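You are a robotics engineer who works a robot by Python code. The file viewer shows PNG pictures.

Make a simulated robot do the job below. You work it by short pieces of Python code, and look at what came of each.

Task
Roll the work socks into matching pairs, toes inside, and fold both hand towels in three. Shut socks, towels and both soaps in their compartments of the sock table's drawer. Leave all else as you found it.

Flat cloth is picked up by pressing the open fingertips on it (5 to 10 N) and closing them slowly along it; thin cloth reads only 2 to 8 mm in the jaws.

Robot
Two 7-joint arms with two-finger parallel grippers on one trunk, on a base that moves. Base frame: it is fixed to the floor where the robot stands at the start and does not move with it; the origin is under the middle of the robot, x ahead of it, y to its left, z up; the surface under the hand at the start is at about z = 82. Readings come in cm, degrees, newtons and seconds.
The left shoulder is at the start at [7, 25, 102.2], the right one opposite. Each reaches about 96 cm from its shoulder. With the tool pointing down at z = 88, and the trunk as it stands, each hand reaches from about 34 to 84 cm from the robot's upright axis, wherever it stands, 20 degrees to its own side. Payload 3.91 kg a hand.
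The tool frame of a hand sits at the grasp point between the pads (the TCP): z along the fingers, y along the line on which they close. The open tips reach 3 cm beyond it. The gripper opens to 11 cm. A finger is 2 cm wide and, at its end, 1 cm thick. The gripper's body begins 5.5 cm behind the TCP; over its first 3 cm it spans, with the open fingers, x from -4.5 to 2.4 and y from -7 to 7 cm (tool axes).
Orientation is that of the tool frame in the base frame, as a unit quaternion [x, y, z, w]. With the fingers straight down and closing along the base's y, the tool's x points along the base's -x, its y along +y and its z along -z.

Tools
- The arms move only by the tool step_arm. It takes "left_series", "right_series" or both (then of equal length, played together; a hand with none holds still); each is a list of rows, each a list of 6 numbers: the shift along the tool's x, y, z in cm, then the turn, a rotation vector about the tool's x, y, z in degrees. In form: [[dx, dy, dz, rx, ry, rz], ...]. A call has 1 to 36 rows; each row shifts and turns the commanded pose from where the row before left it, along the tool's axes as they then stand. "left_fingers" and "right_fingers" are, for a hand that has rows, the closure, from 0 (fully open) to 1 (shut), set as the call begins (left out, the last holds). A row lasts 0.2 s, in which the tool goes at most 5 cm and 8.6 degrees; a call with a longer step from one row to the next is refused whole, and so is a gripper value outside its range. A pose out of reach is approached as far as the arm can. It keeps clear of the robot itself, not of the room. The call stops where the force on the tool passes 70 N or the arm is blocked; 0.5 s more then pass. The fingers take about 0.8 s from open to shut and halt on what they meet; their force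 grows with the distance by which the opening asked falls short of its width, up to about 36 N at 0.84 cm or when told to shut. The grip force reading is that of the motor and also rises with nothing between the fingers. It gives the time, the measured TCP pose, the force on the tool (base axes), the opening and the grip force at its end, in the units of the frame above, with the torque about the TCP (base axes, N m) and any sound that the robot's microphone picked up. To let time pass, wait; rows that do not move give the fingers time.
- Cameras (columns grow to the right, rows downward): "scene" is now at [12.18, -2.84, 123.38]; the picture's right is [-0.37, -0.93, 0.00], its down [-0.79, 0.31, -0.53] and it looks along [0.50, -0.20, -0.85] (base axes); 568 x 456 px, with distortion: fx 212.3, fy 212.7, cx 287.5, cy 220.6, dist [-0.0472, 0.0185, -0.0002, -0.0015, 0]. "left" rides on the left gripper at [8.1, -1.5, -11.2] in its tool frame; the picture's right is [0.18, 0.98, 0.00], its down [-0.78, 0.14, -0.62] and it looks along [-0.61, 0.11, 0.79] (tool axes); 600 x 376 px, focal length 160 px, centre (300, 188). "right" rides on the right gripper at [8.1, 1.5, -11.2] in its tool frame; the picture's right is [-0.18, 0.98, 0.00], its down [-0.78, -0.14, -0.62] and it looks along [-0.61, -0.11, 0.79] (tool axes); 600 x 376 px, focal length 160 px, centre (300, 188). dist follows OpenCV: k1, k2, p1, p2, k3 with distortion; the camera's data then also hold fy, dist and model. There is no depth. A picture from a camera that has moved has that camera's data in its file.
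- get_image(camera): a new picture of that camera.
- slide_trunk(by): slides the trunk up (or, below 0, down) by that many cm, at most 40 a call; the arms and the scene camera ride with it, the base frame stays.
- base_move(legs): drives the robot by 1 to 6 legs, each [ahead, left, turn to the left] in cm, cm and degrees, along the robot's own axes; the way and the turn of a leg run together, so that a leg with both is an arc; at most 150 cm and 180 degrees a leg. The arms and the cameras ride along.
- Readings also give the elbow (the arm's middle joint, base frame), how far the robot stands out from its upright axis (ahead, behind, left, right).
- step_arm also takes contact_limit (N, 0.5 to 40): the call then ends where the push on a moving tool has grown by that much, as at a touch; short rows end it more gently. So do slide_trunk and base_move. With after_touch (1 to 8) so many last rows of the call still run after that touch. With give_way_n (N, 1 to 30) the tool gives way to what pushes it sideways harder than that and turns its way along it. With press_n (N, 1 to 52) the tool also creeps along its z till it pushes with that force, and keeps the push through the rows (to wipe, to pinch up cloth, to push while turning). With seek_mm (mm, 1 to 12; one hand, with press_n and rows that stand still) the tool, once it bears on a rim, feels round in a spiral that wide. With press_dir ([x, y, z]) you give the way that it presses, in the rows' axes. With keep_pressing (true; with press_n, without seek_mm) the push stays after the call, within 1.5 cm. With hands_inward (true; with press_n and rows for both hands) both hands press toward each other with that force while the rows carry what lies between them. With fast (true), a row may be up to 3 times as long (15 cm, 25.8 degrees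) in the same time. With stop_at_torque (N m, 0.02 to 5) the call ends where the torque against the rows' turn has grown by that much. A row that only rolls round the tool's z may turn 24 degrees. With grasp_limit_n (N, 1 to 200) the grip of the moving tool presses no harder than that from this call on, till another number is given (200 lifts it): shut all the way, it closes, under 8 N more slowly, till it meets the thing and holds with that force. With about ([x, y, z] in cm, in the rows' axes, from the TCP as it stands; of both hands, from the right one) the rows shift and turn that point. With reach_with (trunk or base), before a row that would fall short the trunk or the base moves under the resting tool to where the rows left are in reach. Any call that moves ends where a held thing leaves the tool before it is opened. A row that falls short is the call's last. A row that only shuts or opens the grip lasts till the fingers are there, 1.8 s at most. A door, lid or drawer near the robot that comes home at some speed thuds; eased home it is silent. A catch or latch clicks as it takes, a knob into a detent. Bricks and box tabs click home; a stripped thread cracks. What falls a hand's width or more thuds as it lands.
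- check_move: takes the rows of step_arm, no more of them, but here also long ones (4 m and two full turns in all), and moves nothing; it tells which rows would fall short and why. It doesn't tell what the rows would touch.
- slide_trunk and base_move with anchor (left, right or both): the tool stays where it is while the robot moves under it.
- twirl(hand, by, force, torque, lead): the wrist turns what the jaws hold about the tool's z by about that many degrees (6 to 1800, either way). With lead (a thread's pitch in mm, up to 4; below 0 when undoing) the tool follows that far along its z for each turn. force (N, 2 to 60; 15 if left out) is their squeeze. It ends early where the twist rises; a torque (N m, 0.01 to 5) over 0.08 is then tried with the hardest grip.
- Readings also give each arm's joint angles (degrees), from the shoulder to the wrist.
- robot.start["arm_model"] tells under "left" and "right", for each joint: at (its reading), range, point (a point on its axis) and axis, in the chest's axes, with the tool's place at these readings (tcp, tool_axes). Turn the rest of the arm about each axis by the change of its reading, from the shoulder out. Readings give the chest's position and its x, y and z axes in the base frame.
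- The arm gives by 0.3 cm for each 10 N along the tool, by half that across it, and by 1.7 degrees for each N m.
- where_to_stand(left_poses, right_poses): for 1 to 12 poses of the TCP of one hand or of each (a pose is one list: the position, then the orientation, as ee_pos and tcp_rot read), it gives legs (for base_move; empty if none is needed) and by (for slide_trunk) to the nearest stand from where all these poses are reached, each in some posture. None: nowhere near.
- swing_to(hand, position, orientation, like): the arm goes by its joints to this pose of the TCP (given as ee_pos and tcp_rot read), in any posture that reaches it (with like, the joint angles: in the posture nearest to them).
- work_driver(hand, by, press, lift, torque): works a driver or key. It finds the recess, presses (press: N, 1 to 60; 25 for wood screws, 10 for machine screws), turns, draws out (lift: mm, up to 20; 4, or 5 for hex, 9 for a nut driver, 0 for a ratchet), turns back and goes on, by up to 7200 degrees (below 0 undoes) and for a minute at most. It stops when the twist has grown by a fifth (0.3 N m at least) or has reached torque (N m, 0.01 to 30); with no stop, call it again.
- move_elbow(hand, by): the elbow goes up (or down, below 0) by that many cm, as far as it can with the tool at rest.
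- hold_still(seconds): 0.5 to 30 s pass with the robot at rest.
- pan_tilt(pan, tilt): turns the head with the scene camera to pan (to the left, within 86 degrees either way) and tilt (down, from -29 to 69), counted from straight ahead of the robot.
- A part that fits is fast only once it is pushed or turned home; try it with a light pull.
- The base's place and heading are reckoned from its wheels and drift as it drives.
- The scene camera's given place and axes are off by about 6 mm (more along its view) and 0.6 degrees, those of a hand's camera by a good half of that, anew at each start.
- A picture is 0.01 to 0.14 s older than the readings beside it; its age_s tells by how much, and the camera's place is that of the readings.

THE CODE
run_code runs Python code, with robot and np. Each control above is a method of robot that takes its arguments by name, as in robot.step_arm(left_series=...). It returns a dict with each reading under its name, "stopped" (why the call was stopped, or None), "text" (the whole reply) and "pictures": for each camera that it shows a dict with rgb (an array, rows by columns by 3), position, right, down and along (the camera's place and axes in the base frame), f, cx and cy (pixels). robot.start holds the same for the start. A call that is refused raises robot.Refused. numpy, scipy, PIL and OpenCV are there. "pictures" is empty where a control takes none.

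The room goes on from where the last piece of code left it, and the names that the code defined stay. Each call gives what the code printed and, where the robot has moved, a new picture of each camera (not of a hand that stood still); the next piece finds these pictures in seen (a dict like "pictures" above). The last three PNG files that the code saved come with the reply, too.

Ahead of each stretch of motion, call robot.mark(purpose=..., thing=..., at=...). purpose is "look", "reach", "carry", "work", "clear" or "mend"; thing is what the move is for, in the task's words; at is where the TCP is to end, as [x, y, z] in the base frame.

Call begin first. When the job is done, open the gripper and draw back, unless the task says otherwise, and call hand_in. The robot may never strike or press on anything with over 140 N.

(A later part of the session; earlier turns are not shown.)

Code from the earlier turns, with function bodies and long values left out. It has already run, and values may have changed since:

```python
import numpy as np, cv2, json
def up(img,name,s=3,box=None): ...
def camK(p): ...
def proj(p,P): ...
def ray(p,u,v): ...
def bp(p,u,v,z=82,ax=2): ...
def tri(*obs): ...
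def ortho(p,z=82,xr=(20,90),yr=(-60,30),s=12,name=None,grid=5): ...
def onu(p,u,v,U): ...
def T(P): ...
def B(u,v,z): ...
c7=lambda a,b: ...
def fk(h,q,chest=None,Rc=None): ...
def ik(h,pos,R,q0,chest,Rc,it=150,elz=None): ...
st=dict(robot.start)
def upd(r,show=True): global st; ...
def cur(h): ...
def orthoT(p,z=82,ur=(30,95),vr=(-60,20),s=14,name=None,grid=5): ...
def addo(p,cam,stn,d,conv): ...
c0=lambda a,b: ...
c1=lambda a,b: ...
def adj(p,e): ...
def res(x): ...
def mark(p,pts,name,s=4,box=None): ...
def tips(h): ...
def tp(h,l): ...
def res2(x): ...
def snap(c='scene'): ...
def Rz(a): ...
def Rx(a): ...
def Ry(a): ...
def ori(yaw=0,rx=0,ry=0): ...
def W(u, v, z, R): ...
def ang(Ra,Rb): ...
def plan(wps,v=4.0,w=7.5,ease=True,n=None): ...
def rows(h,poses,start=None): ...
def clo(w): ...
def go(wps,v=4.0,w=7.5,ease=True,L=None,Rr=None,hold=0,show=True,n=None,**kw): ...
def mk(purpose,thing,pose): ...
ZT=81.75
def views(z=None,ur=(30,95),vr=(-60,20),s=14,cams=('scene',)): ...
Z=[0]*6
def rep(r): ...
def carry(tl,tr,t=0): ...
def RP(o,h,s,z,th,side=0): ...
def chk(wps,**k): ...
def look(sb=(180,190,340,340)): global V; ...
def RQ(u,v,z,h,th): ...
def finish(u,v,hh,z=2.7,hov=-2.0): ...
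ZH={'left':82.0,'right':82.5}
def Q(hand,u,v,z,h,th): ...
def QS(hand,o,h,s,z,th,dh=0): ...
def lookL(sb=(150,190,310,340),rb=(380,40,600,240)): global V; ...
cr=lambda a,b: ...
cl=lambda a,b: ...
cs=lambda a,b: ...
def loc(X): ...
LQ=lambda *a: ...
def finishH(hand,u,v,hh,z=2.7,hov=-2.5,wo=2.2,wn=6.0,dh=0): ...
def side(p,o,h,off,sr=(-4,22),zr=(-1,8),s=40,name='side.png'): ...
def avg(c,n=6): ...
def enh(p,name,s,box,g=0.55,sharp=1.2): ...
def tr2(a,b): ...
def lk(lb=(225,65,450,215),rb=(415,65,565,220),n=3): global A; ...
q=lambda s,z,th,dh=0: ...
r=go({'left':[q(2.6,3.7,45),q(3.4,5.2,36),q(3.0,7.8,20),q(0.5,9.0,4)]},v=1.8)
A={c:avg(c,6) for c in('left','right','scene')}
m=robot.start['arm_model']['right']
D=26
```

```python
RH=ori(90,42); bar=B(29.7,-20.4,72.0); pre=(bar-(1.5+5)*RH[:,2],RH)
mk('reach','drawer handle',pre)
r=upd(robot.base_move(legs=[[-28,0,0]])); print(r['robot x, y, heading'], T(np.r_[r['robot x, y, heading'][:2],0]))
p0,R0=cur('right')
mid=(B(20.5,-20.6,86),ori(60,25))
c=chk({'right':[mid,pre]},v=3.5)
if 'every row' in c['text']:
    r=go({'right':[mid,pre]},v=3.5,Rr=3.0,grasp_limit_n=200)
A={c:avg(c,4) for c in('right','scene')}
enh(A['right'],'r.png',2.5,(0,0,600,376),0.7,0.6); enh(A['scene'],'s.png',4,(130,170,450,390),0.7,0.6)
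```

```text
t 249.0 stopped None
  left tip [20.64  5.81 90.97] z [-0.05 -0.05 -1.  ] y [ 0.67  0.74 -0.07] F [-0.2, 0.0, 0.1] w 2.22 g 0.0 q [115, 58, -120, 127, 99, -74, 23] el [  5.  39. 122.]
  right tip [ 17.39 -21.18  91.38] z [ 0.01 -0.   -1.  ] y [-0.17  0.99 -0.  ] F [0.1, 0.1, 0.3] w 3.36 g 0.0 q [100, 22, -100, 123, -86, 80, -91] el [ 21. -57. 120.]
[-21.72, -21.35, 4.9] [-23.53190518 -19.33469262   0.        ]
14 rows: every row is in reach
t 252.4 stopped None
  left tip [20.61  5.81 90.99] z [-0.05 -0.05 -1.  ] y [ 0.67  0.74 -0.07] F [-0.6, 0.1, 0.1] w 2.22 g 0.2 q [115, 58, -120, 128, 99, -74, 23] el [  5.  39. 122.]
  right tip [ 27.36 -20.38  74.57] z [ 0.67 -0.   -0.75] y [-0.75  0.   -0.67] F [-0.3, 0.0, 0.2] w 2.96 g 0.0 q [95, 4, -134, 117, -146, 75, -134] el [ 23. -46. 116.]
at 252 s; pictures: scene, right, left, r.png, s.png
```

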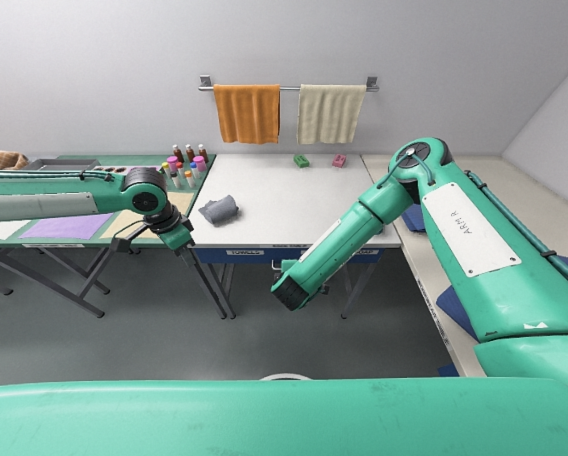

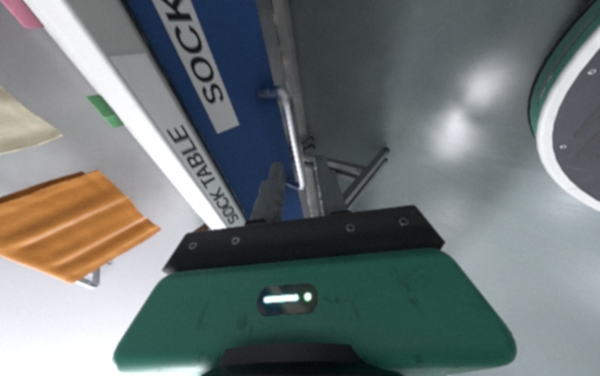

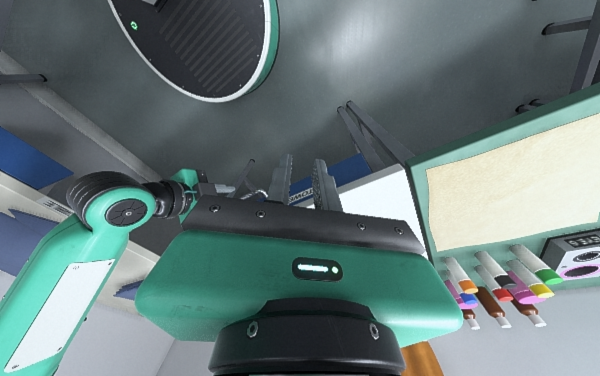

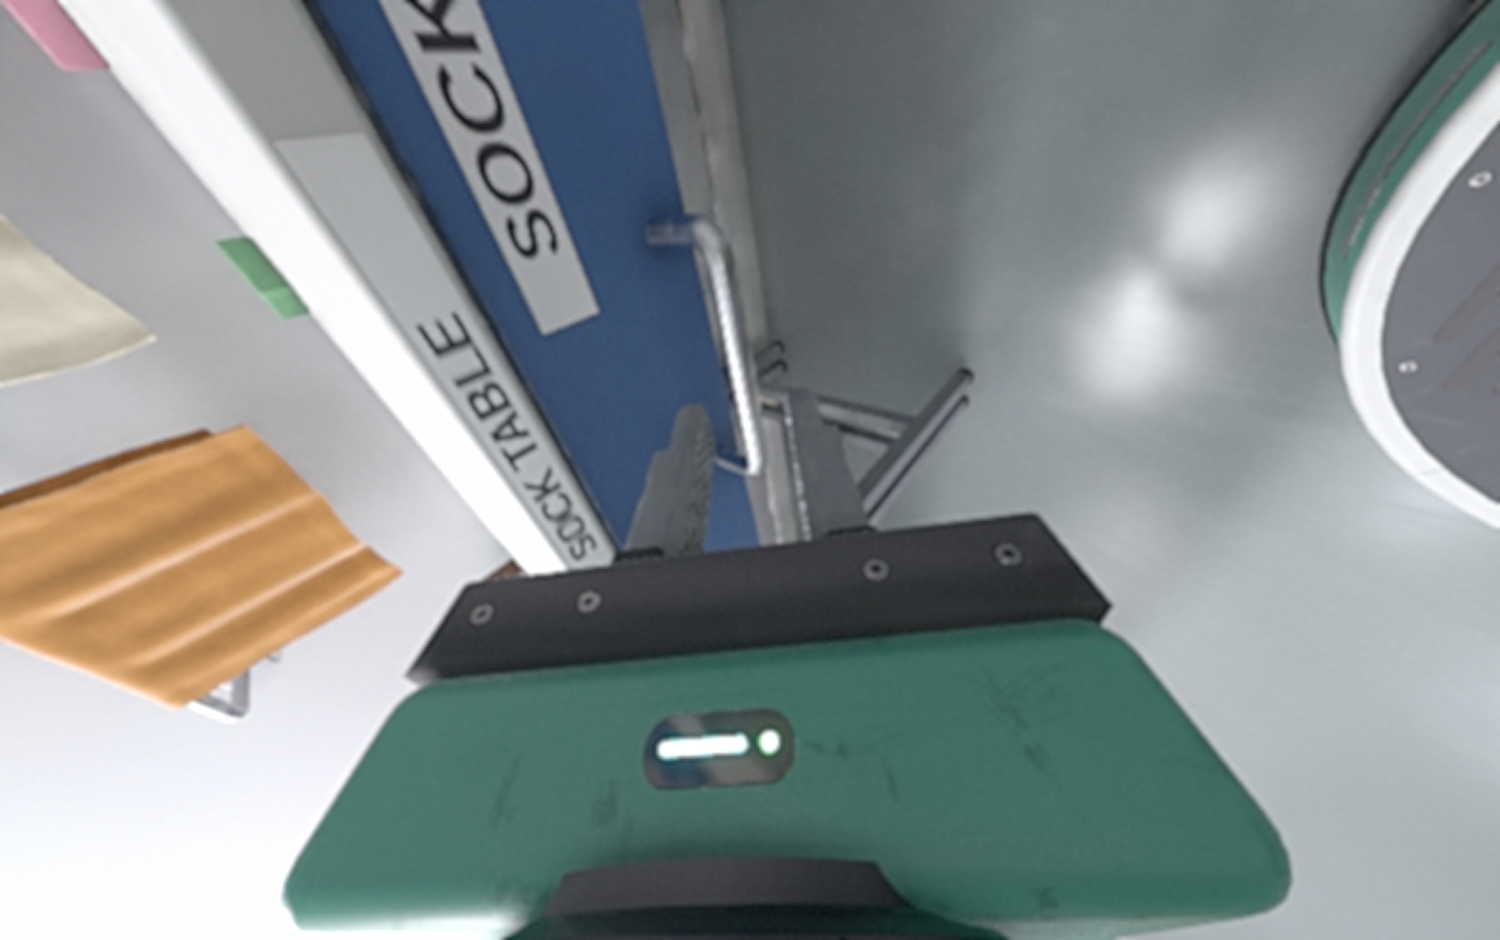

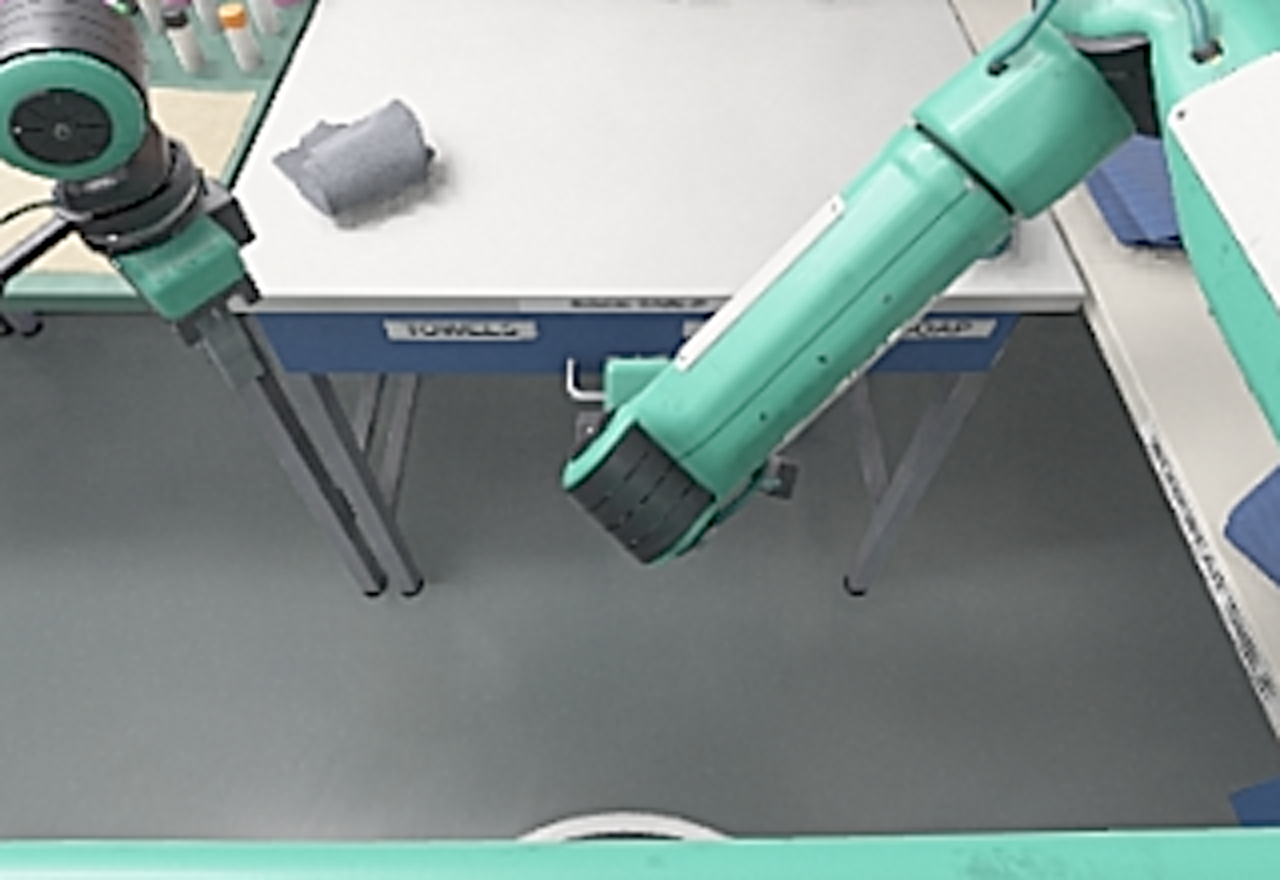

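```python
p=dict(A['right']); p['rgb']=(255*(p['rgb']/255)**0.7).astype(np.uint8)
pts=[B(29.7,v,72) for v in np.linspace(-26.3,-14.5,8)]+[B(33.3,-26.3,72),B(33.3,-14.5,72)]+[B(33,v,81.75) for v in np.linspace(-40,10,12)]
mark(p,pts,'r.png',5,(100,0,380,240))
for nme,a in[('post root R',(648,232)),('bar corner R',(712,235)),('bar corner L',(753,470))]:
    v=-26.3 if nme[-1]=='R' else -14.5
    c0=A['right']['position']; d=bp(A['right'],a[0]/2.5-.5,a[1]/2.5-.5,60)-c0; c1=T(c0); d1=T(d); print(nme,(c1+d1*(v-c1[1])/d1[1]).round(1),[T(bp(A['right'],a[0]/2.5-.5,a[1]/2.5-.5,z)).round(1).tolist() for z in(71,72,73)])
for z in(71,72,73): print(z,T(bp(A['scene'],130+571/4-.5,170+359/4-.5,z)).round(1),T(bp(A['scene'],130+590/4-.5,170+396/4-.5,z)).round(1))
orthoT(A['scene'],ZT,(25,100),(-65,25),12,'o1.png',5)
```

```text
post root R [ 37.1 -26.3  70.1] [[35.8, -26.4, 71.0], [34.3, -26.5, 72.0], [32.9, -26.7, 73.0]]
bar corner R [ 29.7 -26.3  72.5] [[31.4, -26.1, 71.0], [30.3, -26.2, 72.0], [29.2, -26.4, 73.0]]
bar corner L [ 31.  -14.5  72. ] [[32.1, -13.4, 71.0], [31.0, -14.6, 72.0], [29.8, -15.7, 73.0]]
71 [ 34.5 -14.6  71. ] [ 30.6 -16.5  71. ]
72 [ 33.9 -14.7  72. ] [ 30.  -16.5  72. ]
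73 [ 33.2 -14.8  73. ] [ 29.4 -16.5  73. ]
at 252 s; pictures: r.png, o1.png
```

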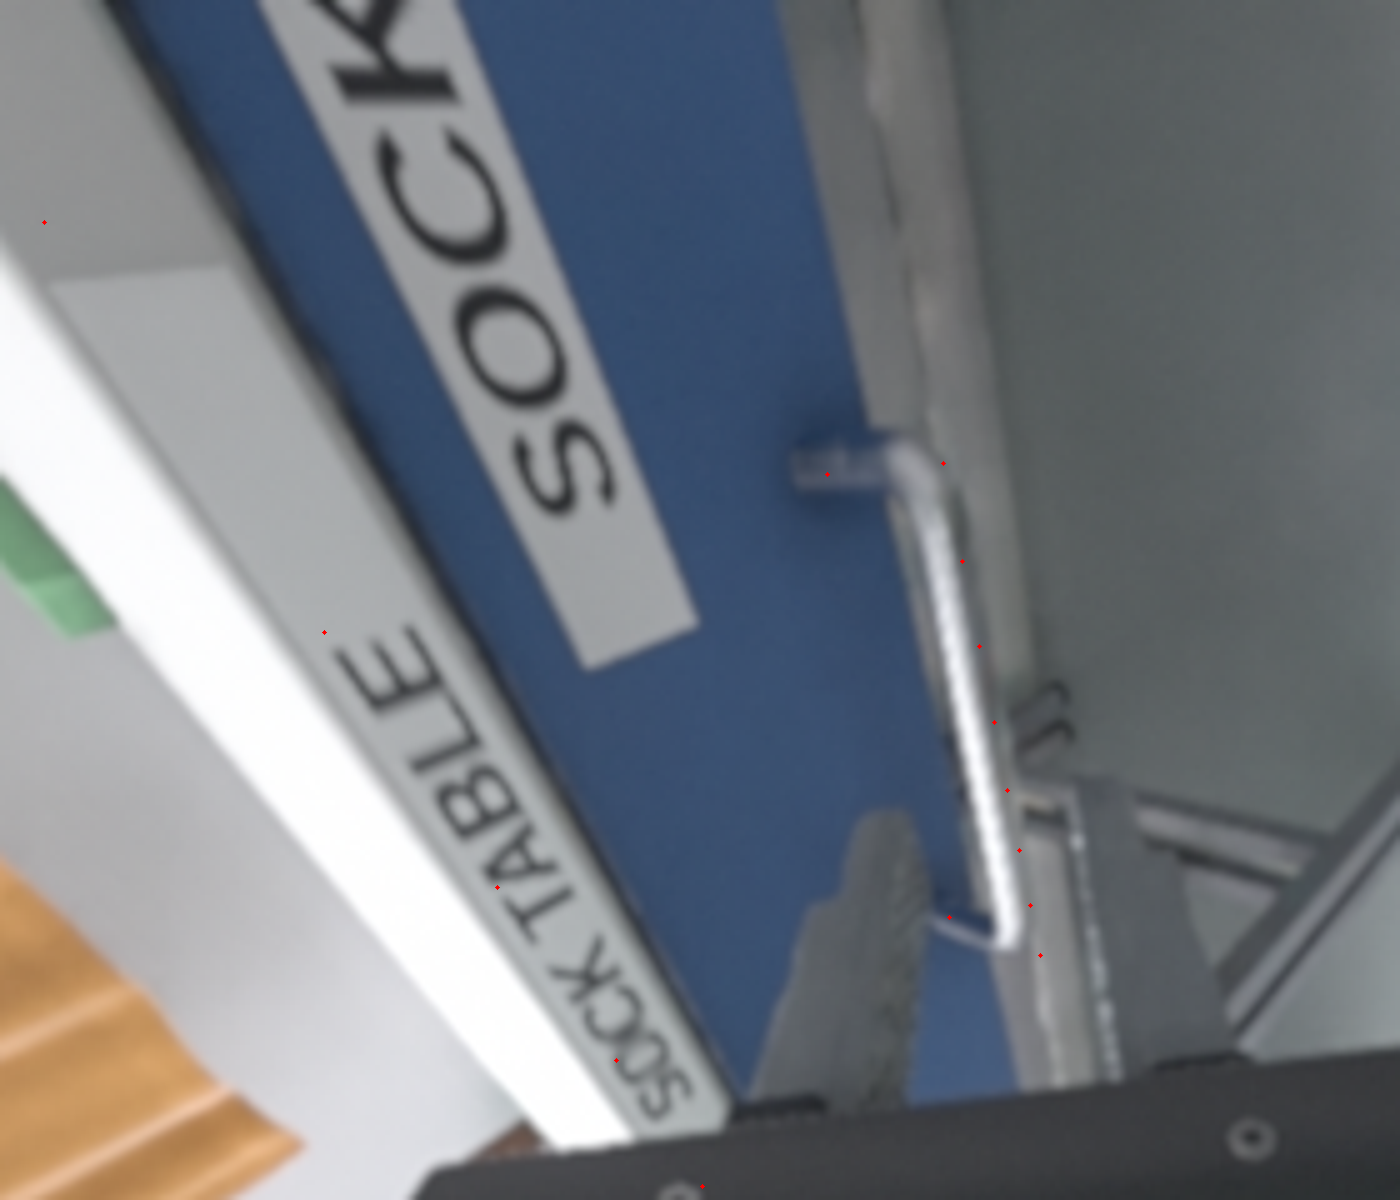

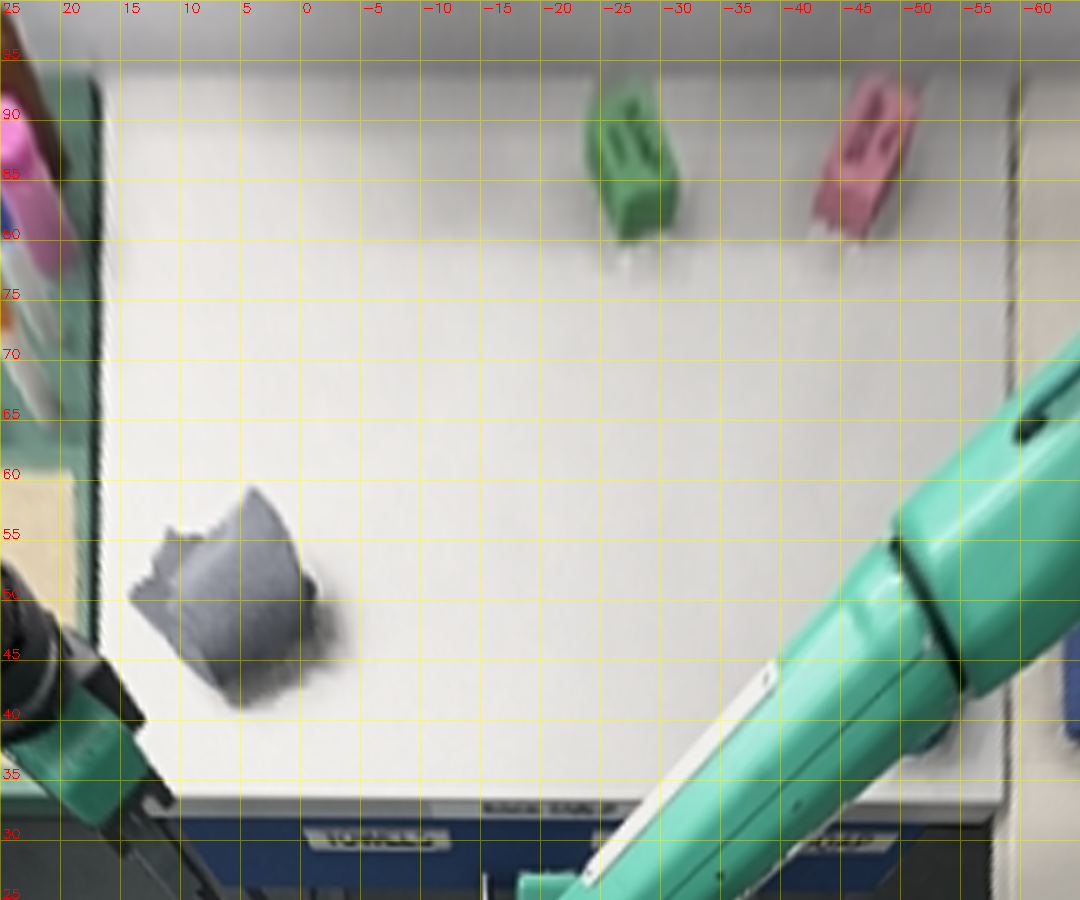

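```python
bar=B(30.1,-20.4,72.2); g=(bar-1.5*RH[:,2],RH)
mk('reach','drawer handle',g)
r=go({'right':[g]},v=1.8,contact_limit=10)
if not r['stopped']:
    r=upd(robot.step_arm(right_series=[Z],right_fingers=1.0))
    if 0.5<r['right_width']<1.6:
        e=(g[0]-B(6,0,0),RH); mk('work','drawer',e)
        r=go({'right':[e]},v=1.2,contact_limit=25)
A={c:avg(c,2) for c in('right','scene')}
enh(A['right'],'r.png',2.5,(0,0,600,376),0.7,0.6); enh(A['scene'],'s.png',4,(130,170,450,390),0.7,0.6)
```

```text
t 255.0 stopped None
  left tip [20.61  5.81 90.99] z [-0.05 -0.05 -1.  ] y [ 0.67  0.74 -0.07] F [-0.3, 0.1, 0.1] w 2.22 g 0.1 q [115, 58, -120, 128, 99, -74, 23] el [  5.  39. 122.]
  right tip [ 31.09 -20.38  71.12] z [ 0.67 -0.   -0.74] y [-0.74  0.   -0.67] F [-0.4, -0.1, 0.2] w 2.96 g 0.0 q [92, 4, -137, 109, -148, 70, -135] el [ 23. -46. 114.]
t 255.5 stopped None
  left tip [20.61  5.81 90.99] z [-0.05 -0.05 -1.  ] y [ 0.67  0.74 -0.07] F [-0.4, 0.0, 0.1] w 2.22 g 0.0 q [115, 58, -120, 128, 99, -74, 23] el [  5.  39. 122.]
  right tip [ 31.   -20.4   71.05] z [ 0.67 -0.   -0.74] y [-0.74  0.   -0.67] F [-2.6, 0.2, 0.0] w 1.18 g 36.4 q [92, 4, -137, 109, -148, 70, -135] el [ 23. -46. 114.]
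t 258.3 stopped None
  left tip [20.63  5.82 90.98] z [-0.05 -0.05 -1.  ] y [ 0.67  0.74 -0.07] F [-0.3, -0.2, 0.1] w 2.22 g 0.0 q [115, 58, -120, 128, 99, -74, 23] el [  5.  39. 122.]
  right tip [ 25.45 -20.36  71.01] z [ 0.67  0.   -0.74] y [-0.74  0.   -0.67] F [2.5, 2.6, -0.1] w 1.18 g 36.0 q [90, 2, -137, 116, -150, 78, -130] el [ 23. -44. 113.]
at 258 s; pictures: scene, right, r.png, s.png
```

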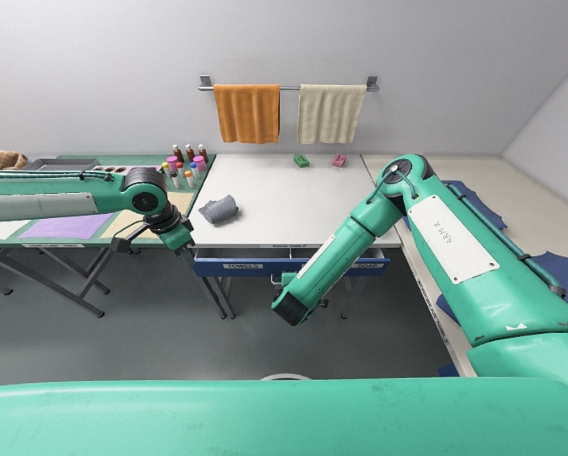

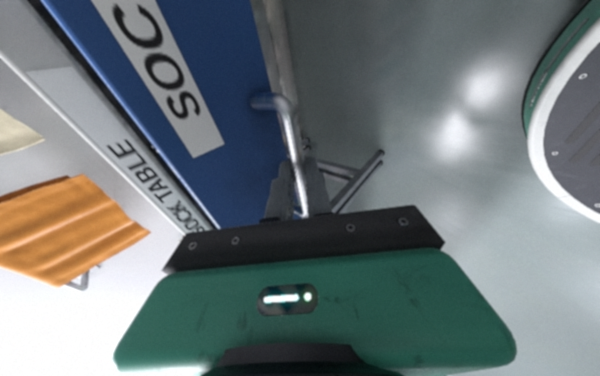

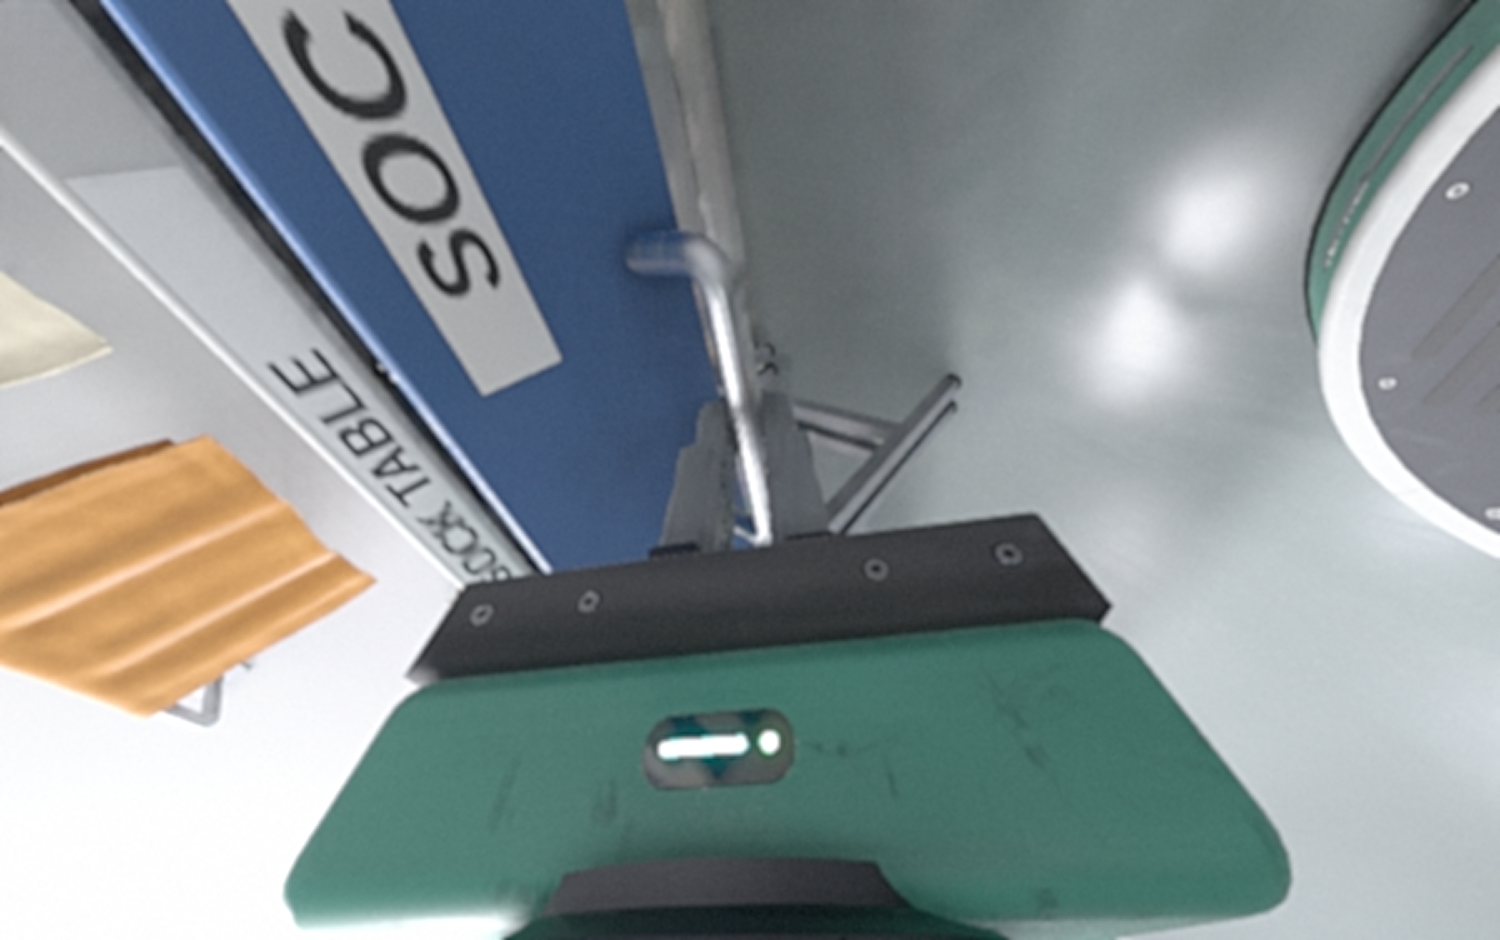

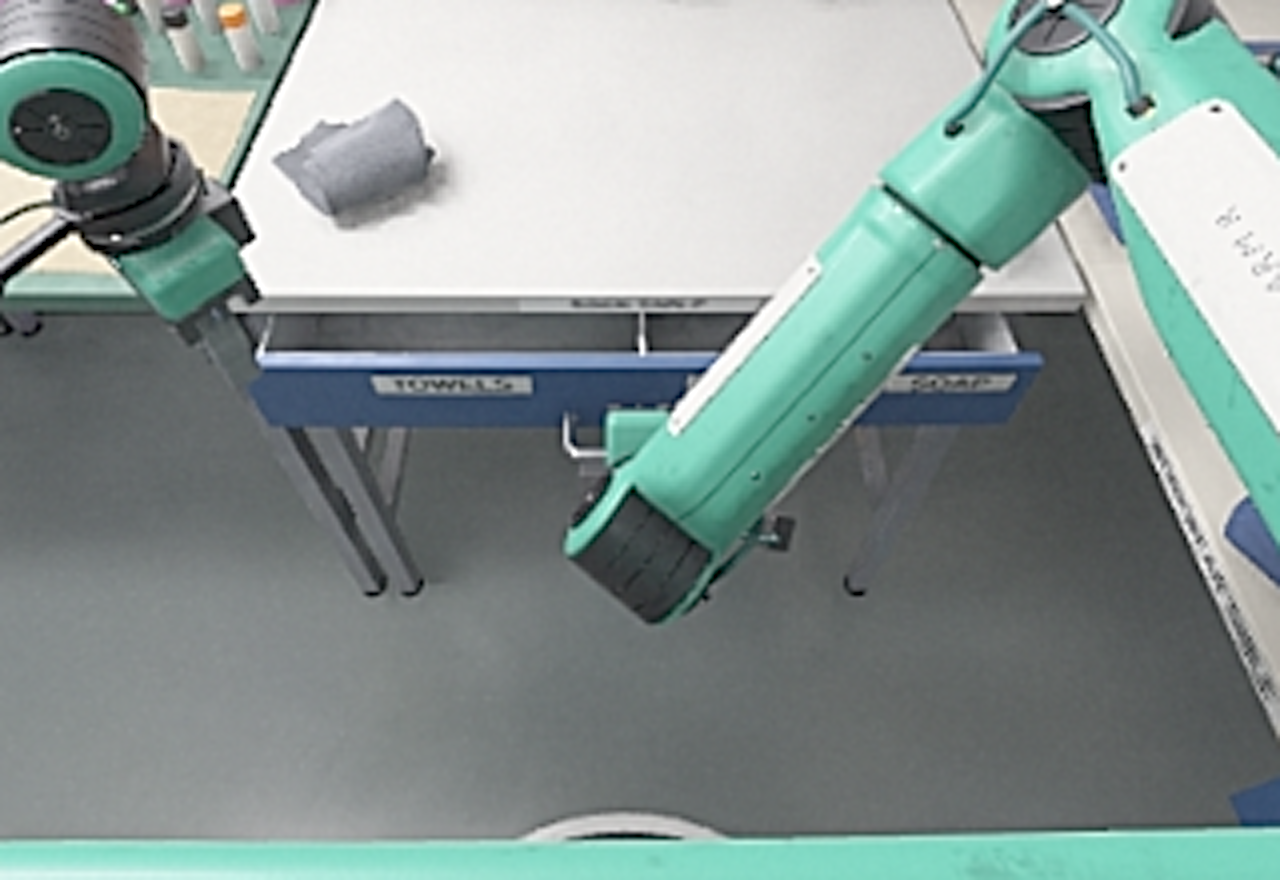

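```python
e=(g[0]-B(28,0,0),RH); mk('work','drawer',e)
c=chk({'right':[e]},v=2)
if 'every row' in c['text']:
    r=go({'right':[e]},v=2,contact_limit=15,give_way_n=5)
A={c:avg(c,4) for c in('right','scene','left')}
enh(A['scene'],'s.png',4,(130,170,450,390),0.7,0.6); enh(A['left'],'l.png',2.5,(0,0,600,376),0.7,0.6)
```

```text
13 rows: every row is in reach
t 267.5 stopped None
  left tip [20.63  5.83 90.98] z [-0.05 -0.05 -1.  ] y [ 0.67  0.74 -0.07] F [-0.4, 0.1, -0.1] w 2.22 g 0.0 q [115, 58, -120, 127, 99, -74, 23] el [  5.  39. 122.]
  right tip [  3.11 -20.22  70.85] z [ 0.68 -0.   -0.74] y [-0.74  0.   -0.68] F [2.6, 2.1, -2.6] w 1.18 g 36.4 q [73, -14, -140, 131, -148, 110, -109] el [ 20. -33. 101.]
at 268 s; pictures: scene, right, s.png, l.png
```

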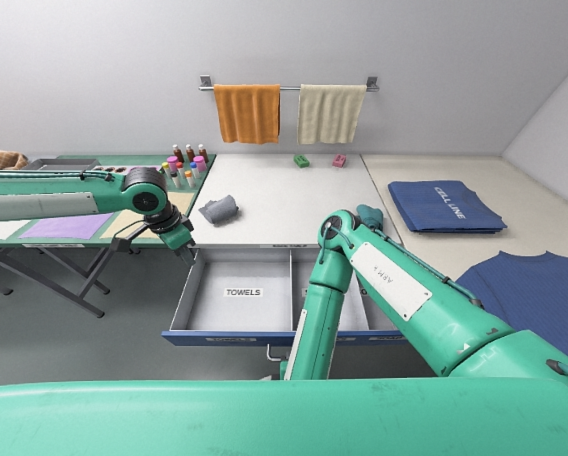

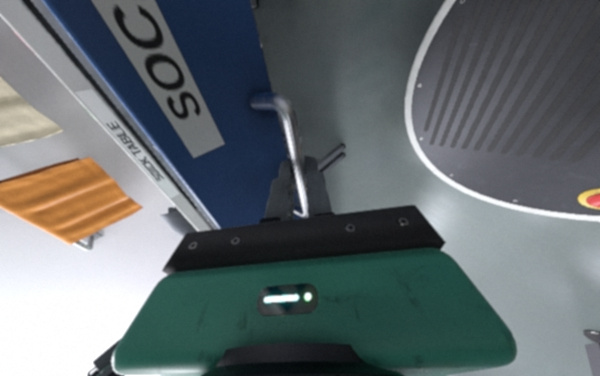

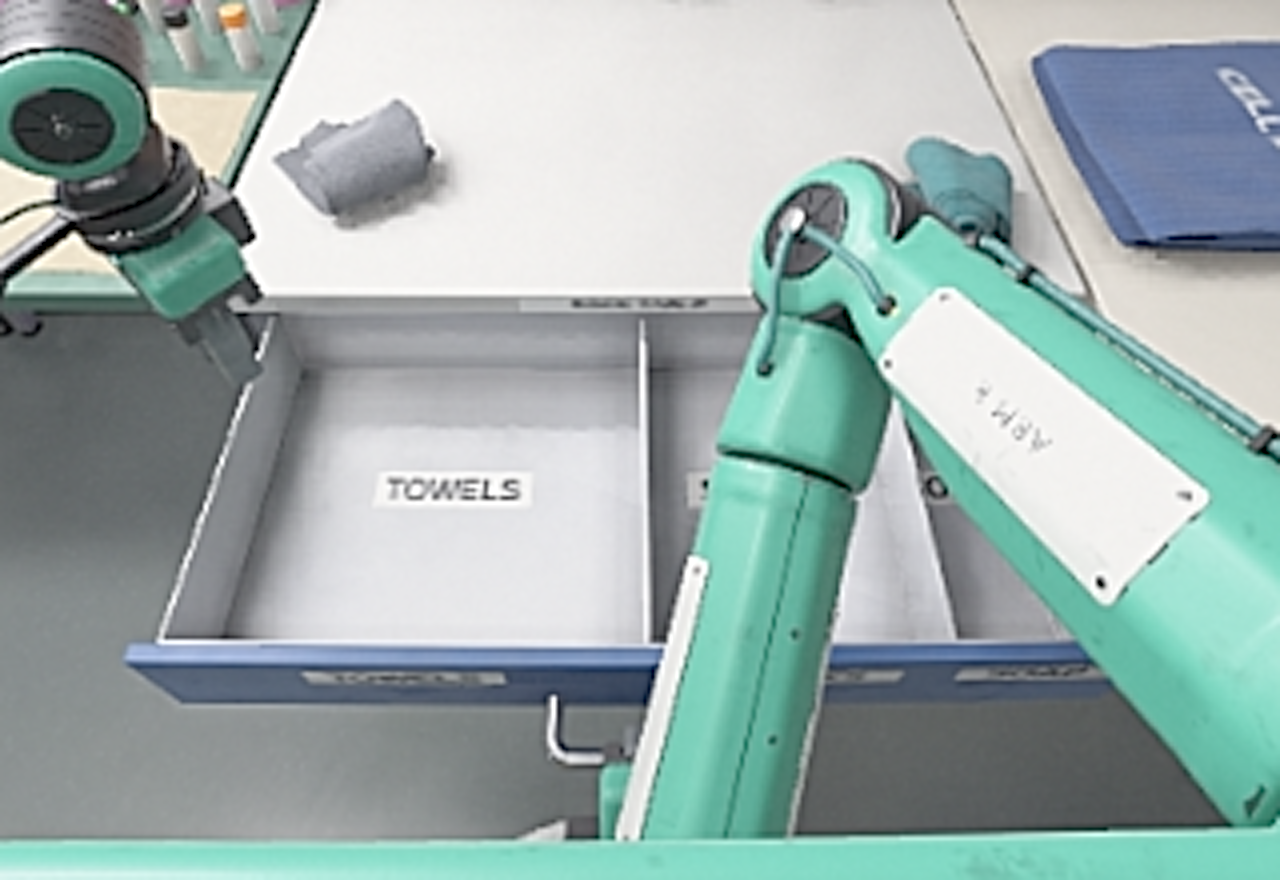

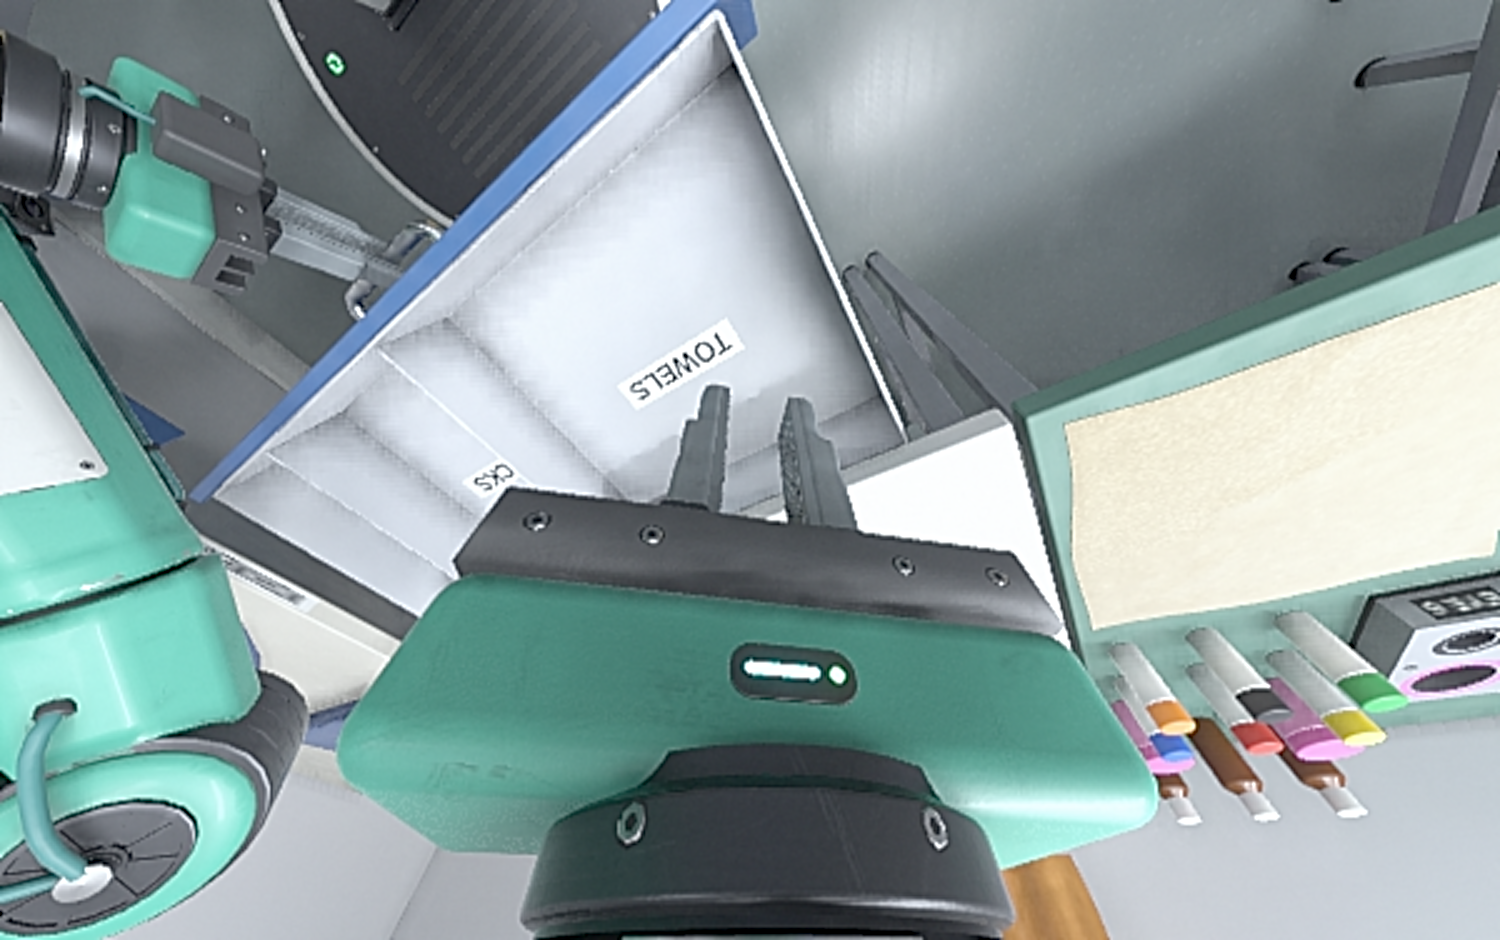

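```python
def t3(a,b):
    x=tri((A['scene'],130+a[0]/4-.5,170+a[1]/4-.5),(A['left'],b[0]/2.5-.5,b[1]/2.5-.5)); return T(x[0]).round(1),x[1]
for nme,a,b in[('front-left top',(161,641),(718,12)),('div1 top',(647,642),(378,347)),('div2 top',(955,640),(268,455)),('label near-left',(374,507),(730,320)),('label far-left',(379,472),(745,348)),('label far-right',(532,472),(637,408)),('label near-right',(532,507),(620,383)),('table corner',(205,295),(1003,410))]:
    print(nme,*t3(a,b))
for nme,b in[('front-left floor',(735,65)),('div1 floor',(470,298)),('div2 floor',(345,410)),('back-left floor',(875,398))]:
    print(nme,[T(bp(A['left'],b[0]/2.5-.5,b[1]/2.5-.5,z)).round(1).tolist() for z in(66,67,68,69)])
for nme,a in[('back-left floor',(305,368)),('back div1 floor',(640,368))]:
    print(nme,[T(bp(A['scene'],130+a[0]/4-.5,170+a[1]/4-.5,z)).round(1).tolist() for z in(66,67,68,69)])
print('right wall top',[T(bp(A['left'],215/2.5-.5,497/2.5-.5,z)).round(1).tolist() for z in(76,77,78)])
print('mast foot',[T(bp(A['left'],392/2.5-.5,28/2.5-.5,z)).round(1).tolist() for z in(15,20,25,30)], 'lamp',[T(bp(A['left'],335/2.5-.5,63/2.5-.5,z)).round(1).tolist() for z in(15,20,25,30)])
```

```text
front-left top [ 7.8 10.8 78.4] [0.01, 0.01]
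div1 top [  7.7 -20.8  77.6] [0.16, 0.16]
div2 top [  7.6 -41.4  77.5] [0.03, 0.03]
label near-left [21.1  1.4 69.3] [0.03, 0.03]
label far-left [23.8  1.4 70.1] [0.05, 0.05]
label far-right [ 23.6 -11.6  70. ] [0.19, 0.19]
label near-right [ 20.8 -11.7  69.2] [0.22, 0.22]
table corner [36.  17.6 77.9] [0.59, 0.59]
front-left floor [[7.4, 10.5, 66.0], [7.6, 10.5, 67.0], [7.7, 10.5, 68.0], [7.9, 10.5, 69.0]]
div1 floor [[7.0, -20.3, 66.0], [7.2, -19.5, 67.0], [7.3, -18.7, 68.0], [7.5, -17.9, 69.0]]
div2 floor [[6.8, -45.5, 66.0], [7.0, -44.1, 67.0], [7.2, -42.7, 68.0], [7.3, -41.3, 69.0]]
back-left floor [[36.4, 9.4, 66.0], [35.8, 9.5, 67.0], [35.3, 9.5, 68.0], [34.7, 9.5, 69.0]]
back-left floor [[36.9, 12.1, 66.0], [36.3, 11.6, 67.0], [35.6, 11.2, 68.0], [35.0, 10.8, 69.0]]
back div1 floor [[36.8, -21.1, 66.0], [36.1, -21.1, 67.0], [35.5, -21.0, 68.0], [34.8, -21.0, 69.0]]
right wall top [[6.6, -56.9, 76.0], [6.8, -54.6, 77.0], [7.1, -52.3, 78.0]]
mast foot [[-35.0, -34.5, 15.0], [-32.2, -31.9, 20.0], [-29.5, -29.4, 25.0], [-26.8, -26.9, 30.0]] lamp [[-38.2, -47.0, 15.0], [-35.3, -43.8, 20.0], [-32.4, -40.6, 25.0], [-29.5, -37.4, 30.0]]
at 268 s; pictures: none, as the robot has not moved
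```

```python
p0,R0=cur('right'); pl=cur('left'); HANDLE=(p0.copy(),R0.copy())
Lh=Q('left',45.1,1.5,8.3,48,-28); Rh=Q('right',42.6,-54,8.3,87,-25)
Rs=[(p0-2.6*R0[:,2],R0),W(1.5,-21.5,80,ori(86,30)),W(9,-30,88,ori(55,12)),W(27,-47,92,ori(15,-10)),Rh]
Ls=[pl,Q('left',22,5.5,9,48,2),Q('left',29,4.5,9.5,48,-8),Q('left',38,2.8,9.5,48,-20),Lh]
c=chk({'right':Rs,'left':Ls},v=4.5)
if 'every row' in c['text']:
    mk('clear','drawer handle',Rs[1])
    upd(robot.step_arm(right_series=[Z],right_fingers=clo(3.0)),False)
    go({'right':Rs[:2],'left':Ls[:2]},v=3,show=False)
    mk('reach','teal socks',Rh)
    r=go({'right':Rs[2:],'left':Ls[2:]},v=4.5,w=8,L=8.8,Rr=9.0,grasp_limit_n=200)
    A={c:avg(c,4) for c in('right','scene','left')}
    orthoT(A['left'],ZT+2.8,(34,62),(-10,18),28,'o1.png',2); orthoT(A['right'],ZT+2.3,(30,58),(-66,-38),28,'o2.png',2); orthoT(A['scene'],69.3,(0,40),(-60,15),14,'o3.png',5)
```

```text
20 rows: right hand would fall short: row 1, 2, 3, 4, 5, 6, 7, 8, 9, 10, 11, 12, 13, 14, 15, 16, 17, 18, 19, 20 (row 1: the arm would meet the robot's body; short by 1.7 cm and 0.0 degrees; another posture of the arm reaches the last pose; with reach_with the robot looks for a place from which the rows are in reach)
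at 268 s; pictures: scene
```

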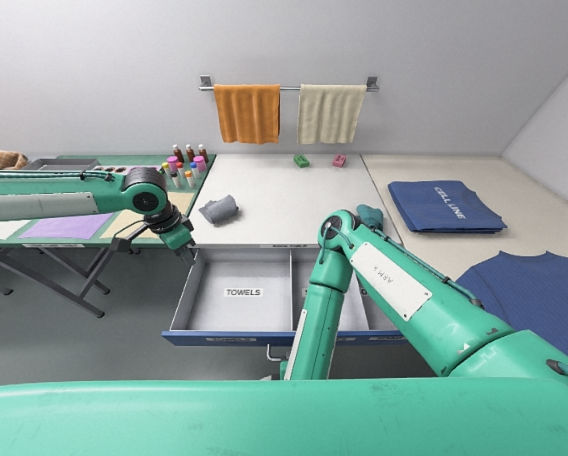

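```python
def clear_panel(pose,w):
    p,R=pose; pts=[]
    for y,z in[(-7,-5.5),(-7.5,-8.5),(-7.5,-13),(-w/2-1,3),(-w/2-1.7,0.7),(-w/2-2,-5.5)]:
        pts.append(T(p+R@np.array([0,y,z]))[[0,2]].round(1).tolist())
    return pts
for Rs in([W(2.3,-20.6,72.3,ori(90,33)),W(1.6,-21.5,75,ori(88,22)),W(1.8,-24,81,ori(78,12)),W(10,-32,88,ori(52,3)),W(27,-47,92,ori(15,-12)),Rh],):
    print([clear_panel(x,3.6) for x in Rs[:3]])
    c=chk({'right':Rs},v=4)
```

```text
[[[3.5, 83.2], [2.3, 86.0], [-0.1, 89.8], [4.6, 73.8], [4.0, 76.1], [0.9, 81.5]], [[4.9, 85.5], [4.2, 88.5], [2.6, 92.6], [4.2, 76.0], [4.0, 78.4], [1.9, 84.3]], [[6.8, 90.8], [6.6, 93.8], [5.7, 98.2], [4.5, 81.6], [4.7, 84.0], [3.7, 90.1]]]
21 rows: right hand would fall short: row 1, 2, 3, 4, 5, 6, 7, 8, 9, 10, 11, 12, 13, 14, 15, 16, 17, 18, 19, 20, 21 (row 1: the arm would meet the robot's body; short by 0.4 cm and 2.0 degrees; another posture of the arm reaches the last pose; with reach_with the robot looks for a place from which the rows are in reach)
at 268 s; pictures: scene
```

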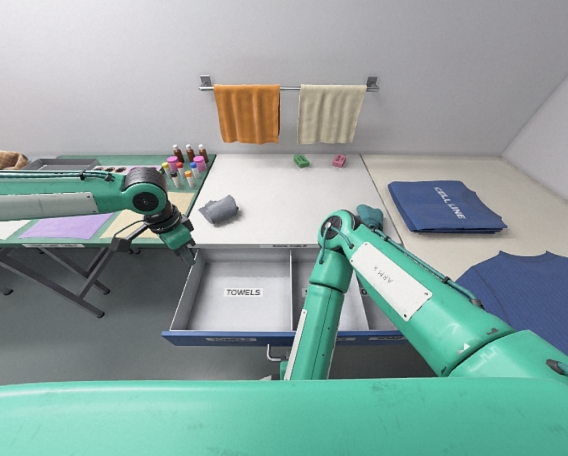

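```python
p0,R0=cur('right'); tip=T(p0+3*R0[:,2])
for nme,d,th in[('up',(0,0,2),42),('fwd',(2,0,0),42),('right',(0,-2,0),42),('left',(0,2,0),42),('untilt',(0,0,0),34),('down',(0,0,-2),42),('untilt+right',(0,-2,0),34),('untilt+right+up',(-0.5,-2,1),34)]:
    P=W(tip[0]+d[0],tip[1]+d[1],tip[2]+d[2],ori(90,th))
    rw=rows('right',plan({'right':[P]},n=3,ease=False)['right'])
    print(nme,robot.check_move(right_series=rw)['text'][:150])
ch=np.array(st['chest position']); Rc=np.array(st['chest axes']).T
print(T(fk('right',st['right_joint angles'],ch,Rc)[2].T).T.round(1) if False else [T(x).round(1).tolist() for x in fk('right',st['right_joint angles'],ch,Rc)[2]], T(ch))
```

```text
up right hand would fall short: row 2, 3 (row 2: the arm would meet the robot's body; short by 0.7 cm and 0.0 degrees; the last pose is in reach with the
fwd every row is in reach
right every row is in reach
left every row is in reach
untilt every row is in reach
down every row is in reach
untilt+right right hand would fall short: row 2 (row 2: the arm would meet the robot's body; short by 0.5 cm and 2.0 degrees; another posture of the arm reaches th
untilt+right+up right hand would fall short: row 2, 3 (row 2: the arm would meet the robot's body; short by 0.8 cm and 3.0 degrees; the last pose is in reach with the
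[[-16.5, -36.1, 113.8], [-16.6, -43.7, 113.8], [-5.4, -40.7, 110.5], [19.8, -32.6, 101.3], [10.3, -27.8, 95.9], [-12.0, -20.1, 87.1], [-8.3, -20.1, 83.1]] [-23.14080358 -18.77725245 113.71      ]
at 268 s; pictures: scene
```

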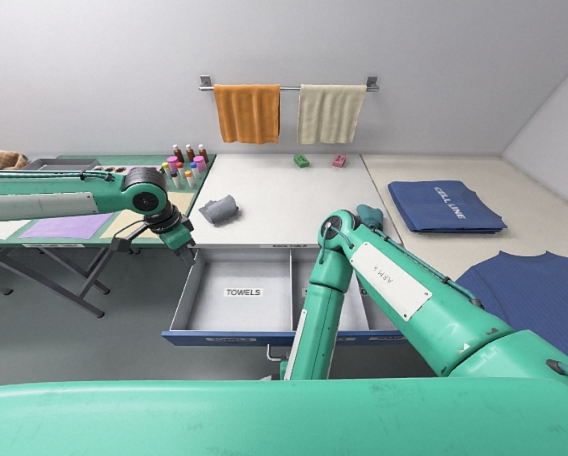

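```python
barT=T(p0+1.5*R0[:,2]); print(barT)
def about_bar(th,out,dv=0,yaw=90):
    R=ori(yaw,th); return (B(barT[0],barT[1]+dv,barT[2])-(1.5+out)*R[:,2],R)
for Rs in([about_bar(30,-0.3),about_bar(15,-0.2),about_bar(4,1.2),about_bar(-1,5),W(2.5,-23,82,ori(80,-4)),W(11,-32,88,ori(52,-6)),W(27,-47,92,ori(15,-15)),Rh],
          [about_bar(30,0,1.5),about_bar(15,0,2),about_bar(4,1.2,2),about_bar(-1,5,2),W(2.5,-19,82,ori(80,-4)),W(13,-28,88,ori(52,-6)),W(27,-47,92,ori(15,-15)),Rh]):
    for x in Rs[:4]: print(clear_panel(x,2.6))
    c=chk({'right':Rs},v=4)
```

```text
[  2.10123579 -20.21110741  71.95391403]
[[4.8, 81.3], [3.7, 84.1], [1.5, 88.0], [5.0, 71.5], [4.4, 73.9], [1.6, 79.4]]
[[7.1, 80.3], [6.8, 83.4], [5.6, 87.7], [4.8, 70.9], [4.8, 73.3], [3.5, 79.4]]
[[8.5, 80.6], [8.8, 83.6], [8.5, 88.1], [4.4, 71.8], [5.0, 74.2], [4.8, 80.4]]
[[9.3, 83.8], [9.9, 86.8], [9.9, 91.3], [4.5, 75.4], [5.2, 77.7], [5.6, 83.9]]
25 rows: right hand would fall short: row 4, 5, 6, 7, 8, 9, 10, 11, 12, 13, 14, 15, 16, 17, 18, 19, 20, 21, 22, 23, 24, 25 (row 4: the arm would meet the robot's body; short by 0.2 cm and 6.0 degrees; another posture of the arm reaches the last pose; with reach_with the robot looks for a place from which the rows are in reach)
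[[4.7, 81.5], [3.6, 84.4], [1.3, 88.3], [4.8, 71.8], [4.3, 74.1], [1.5, 79.7]]
[[7.1, 80.5], [6.8, 83.6], [5.6, 87.9], [4.7, 71.1], [4.8, 73.5], [3.5, 79.6]]
[[8.5, 80.6], [8.8, 83.6], [8.5, 88.1], [4.4, 71.8], [5.0, 74.2], [4.8, 80.4]]
[[9.3, 83.8], [9.9, 86.8], [9.9, 91.3], [4.5, 75.4], [5.2, 77.7], [5.6, 83.9]]
25 rows: right hand would fall short: row 2, 3, 4, 5, 6, 7, 8, 9, 10, 11, 12, 13, 14, 15, 16, 17, 18, 19, 20, 21, 22, 23, 24, 25 (row 2: the arm would meet the robot's body; short by 0.5 cm and 4.0 degrees; another posture of the arm reaches the last pose; with reach_with the robot looks for a place from which the rows are in reach)
at 268 s; pictures: scene
```

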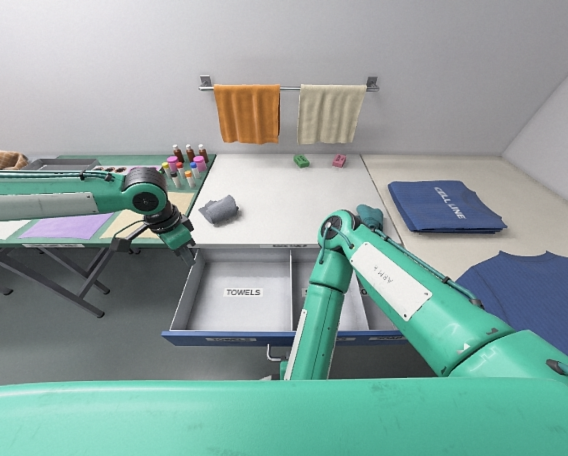

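```python
mk('clear','drawer handle',W(1.5,-21.5,80,ori(86,30)))
upd(robot.step_arm(right_series=[Z],right_fingers=clo(3.0)),False)
r=upd(robot.slide_trunk(by=14,anchor='right')); print(r['chest position'])
p0,R0=cur('right'); pl=cur('left'); tl=T(pl[0]+3*pl[1][:,2]); zl=tl[2]-ZH['left']
Rs=[(p0-2.6*R0[:,2],R0),W(1.8,-21.5,80,ori(86,22)),W(11,-30,88,ori(55,6)),W(27,-47,92,ori(15,-12)),Rh]
Ls=[pl,Q('left',22,5.5,zl-1,48,2),Q('left',29,4.5,zl-5,48,-8),Q('left',38,2.8,12,48,-20),Lh]
c=chk({'right':Rs,'left':Ls},v=4.5)
```

```text
t 270.8 stopped None
  left tip [ 20.65   5.82 102.39] z [-0.05 -0.05 -1.  ] y [ 0.67  0.74 -0.07] F [-0.5, -0.2, 0.0] w 2.22 g 0.0 q [114, 58, -120, 127, 99, -74, 23] el [  5.  39. 134.]
  right tip [  3.08 -20.23  70.78] z [ 0.67 -0.   -0.74] y [-0.74  0.01 -0.67] F [-0.3, 0.0, -0.1] w 2.96 g 0.0 q [60, -9, -147, 114, -163, 104, -116] el [ 17. -37. 104.]
   ['right hand out of reach, approached as far as the arm can: row 1']
[-21.4, -20.78, 125.07]
20 rows: every row is in reach
at 271 s; pictures: scene, right, left
```

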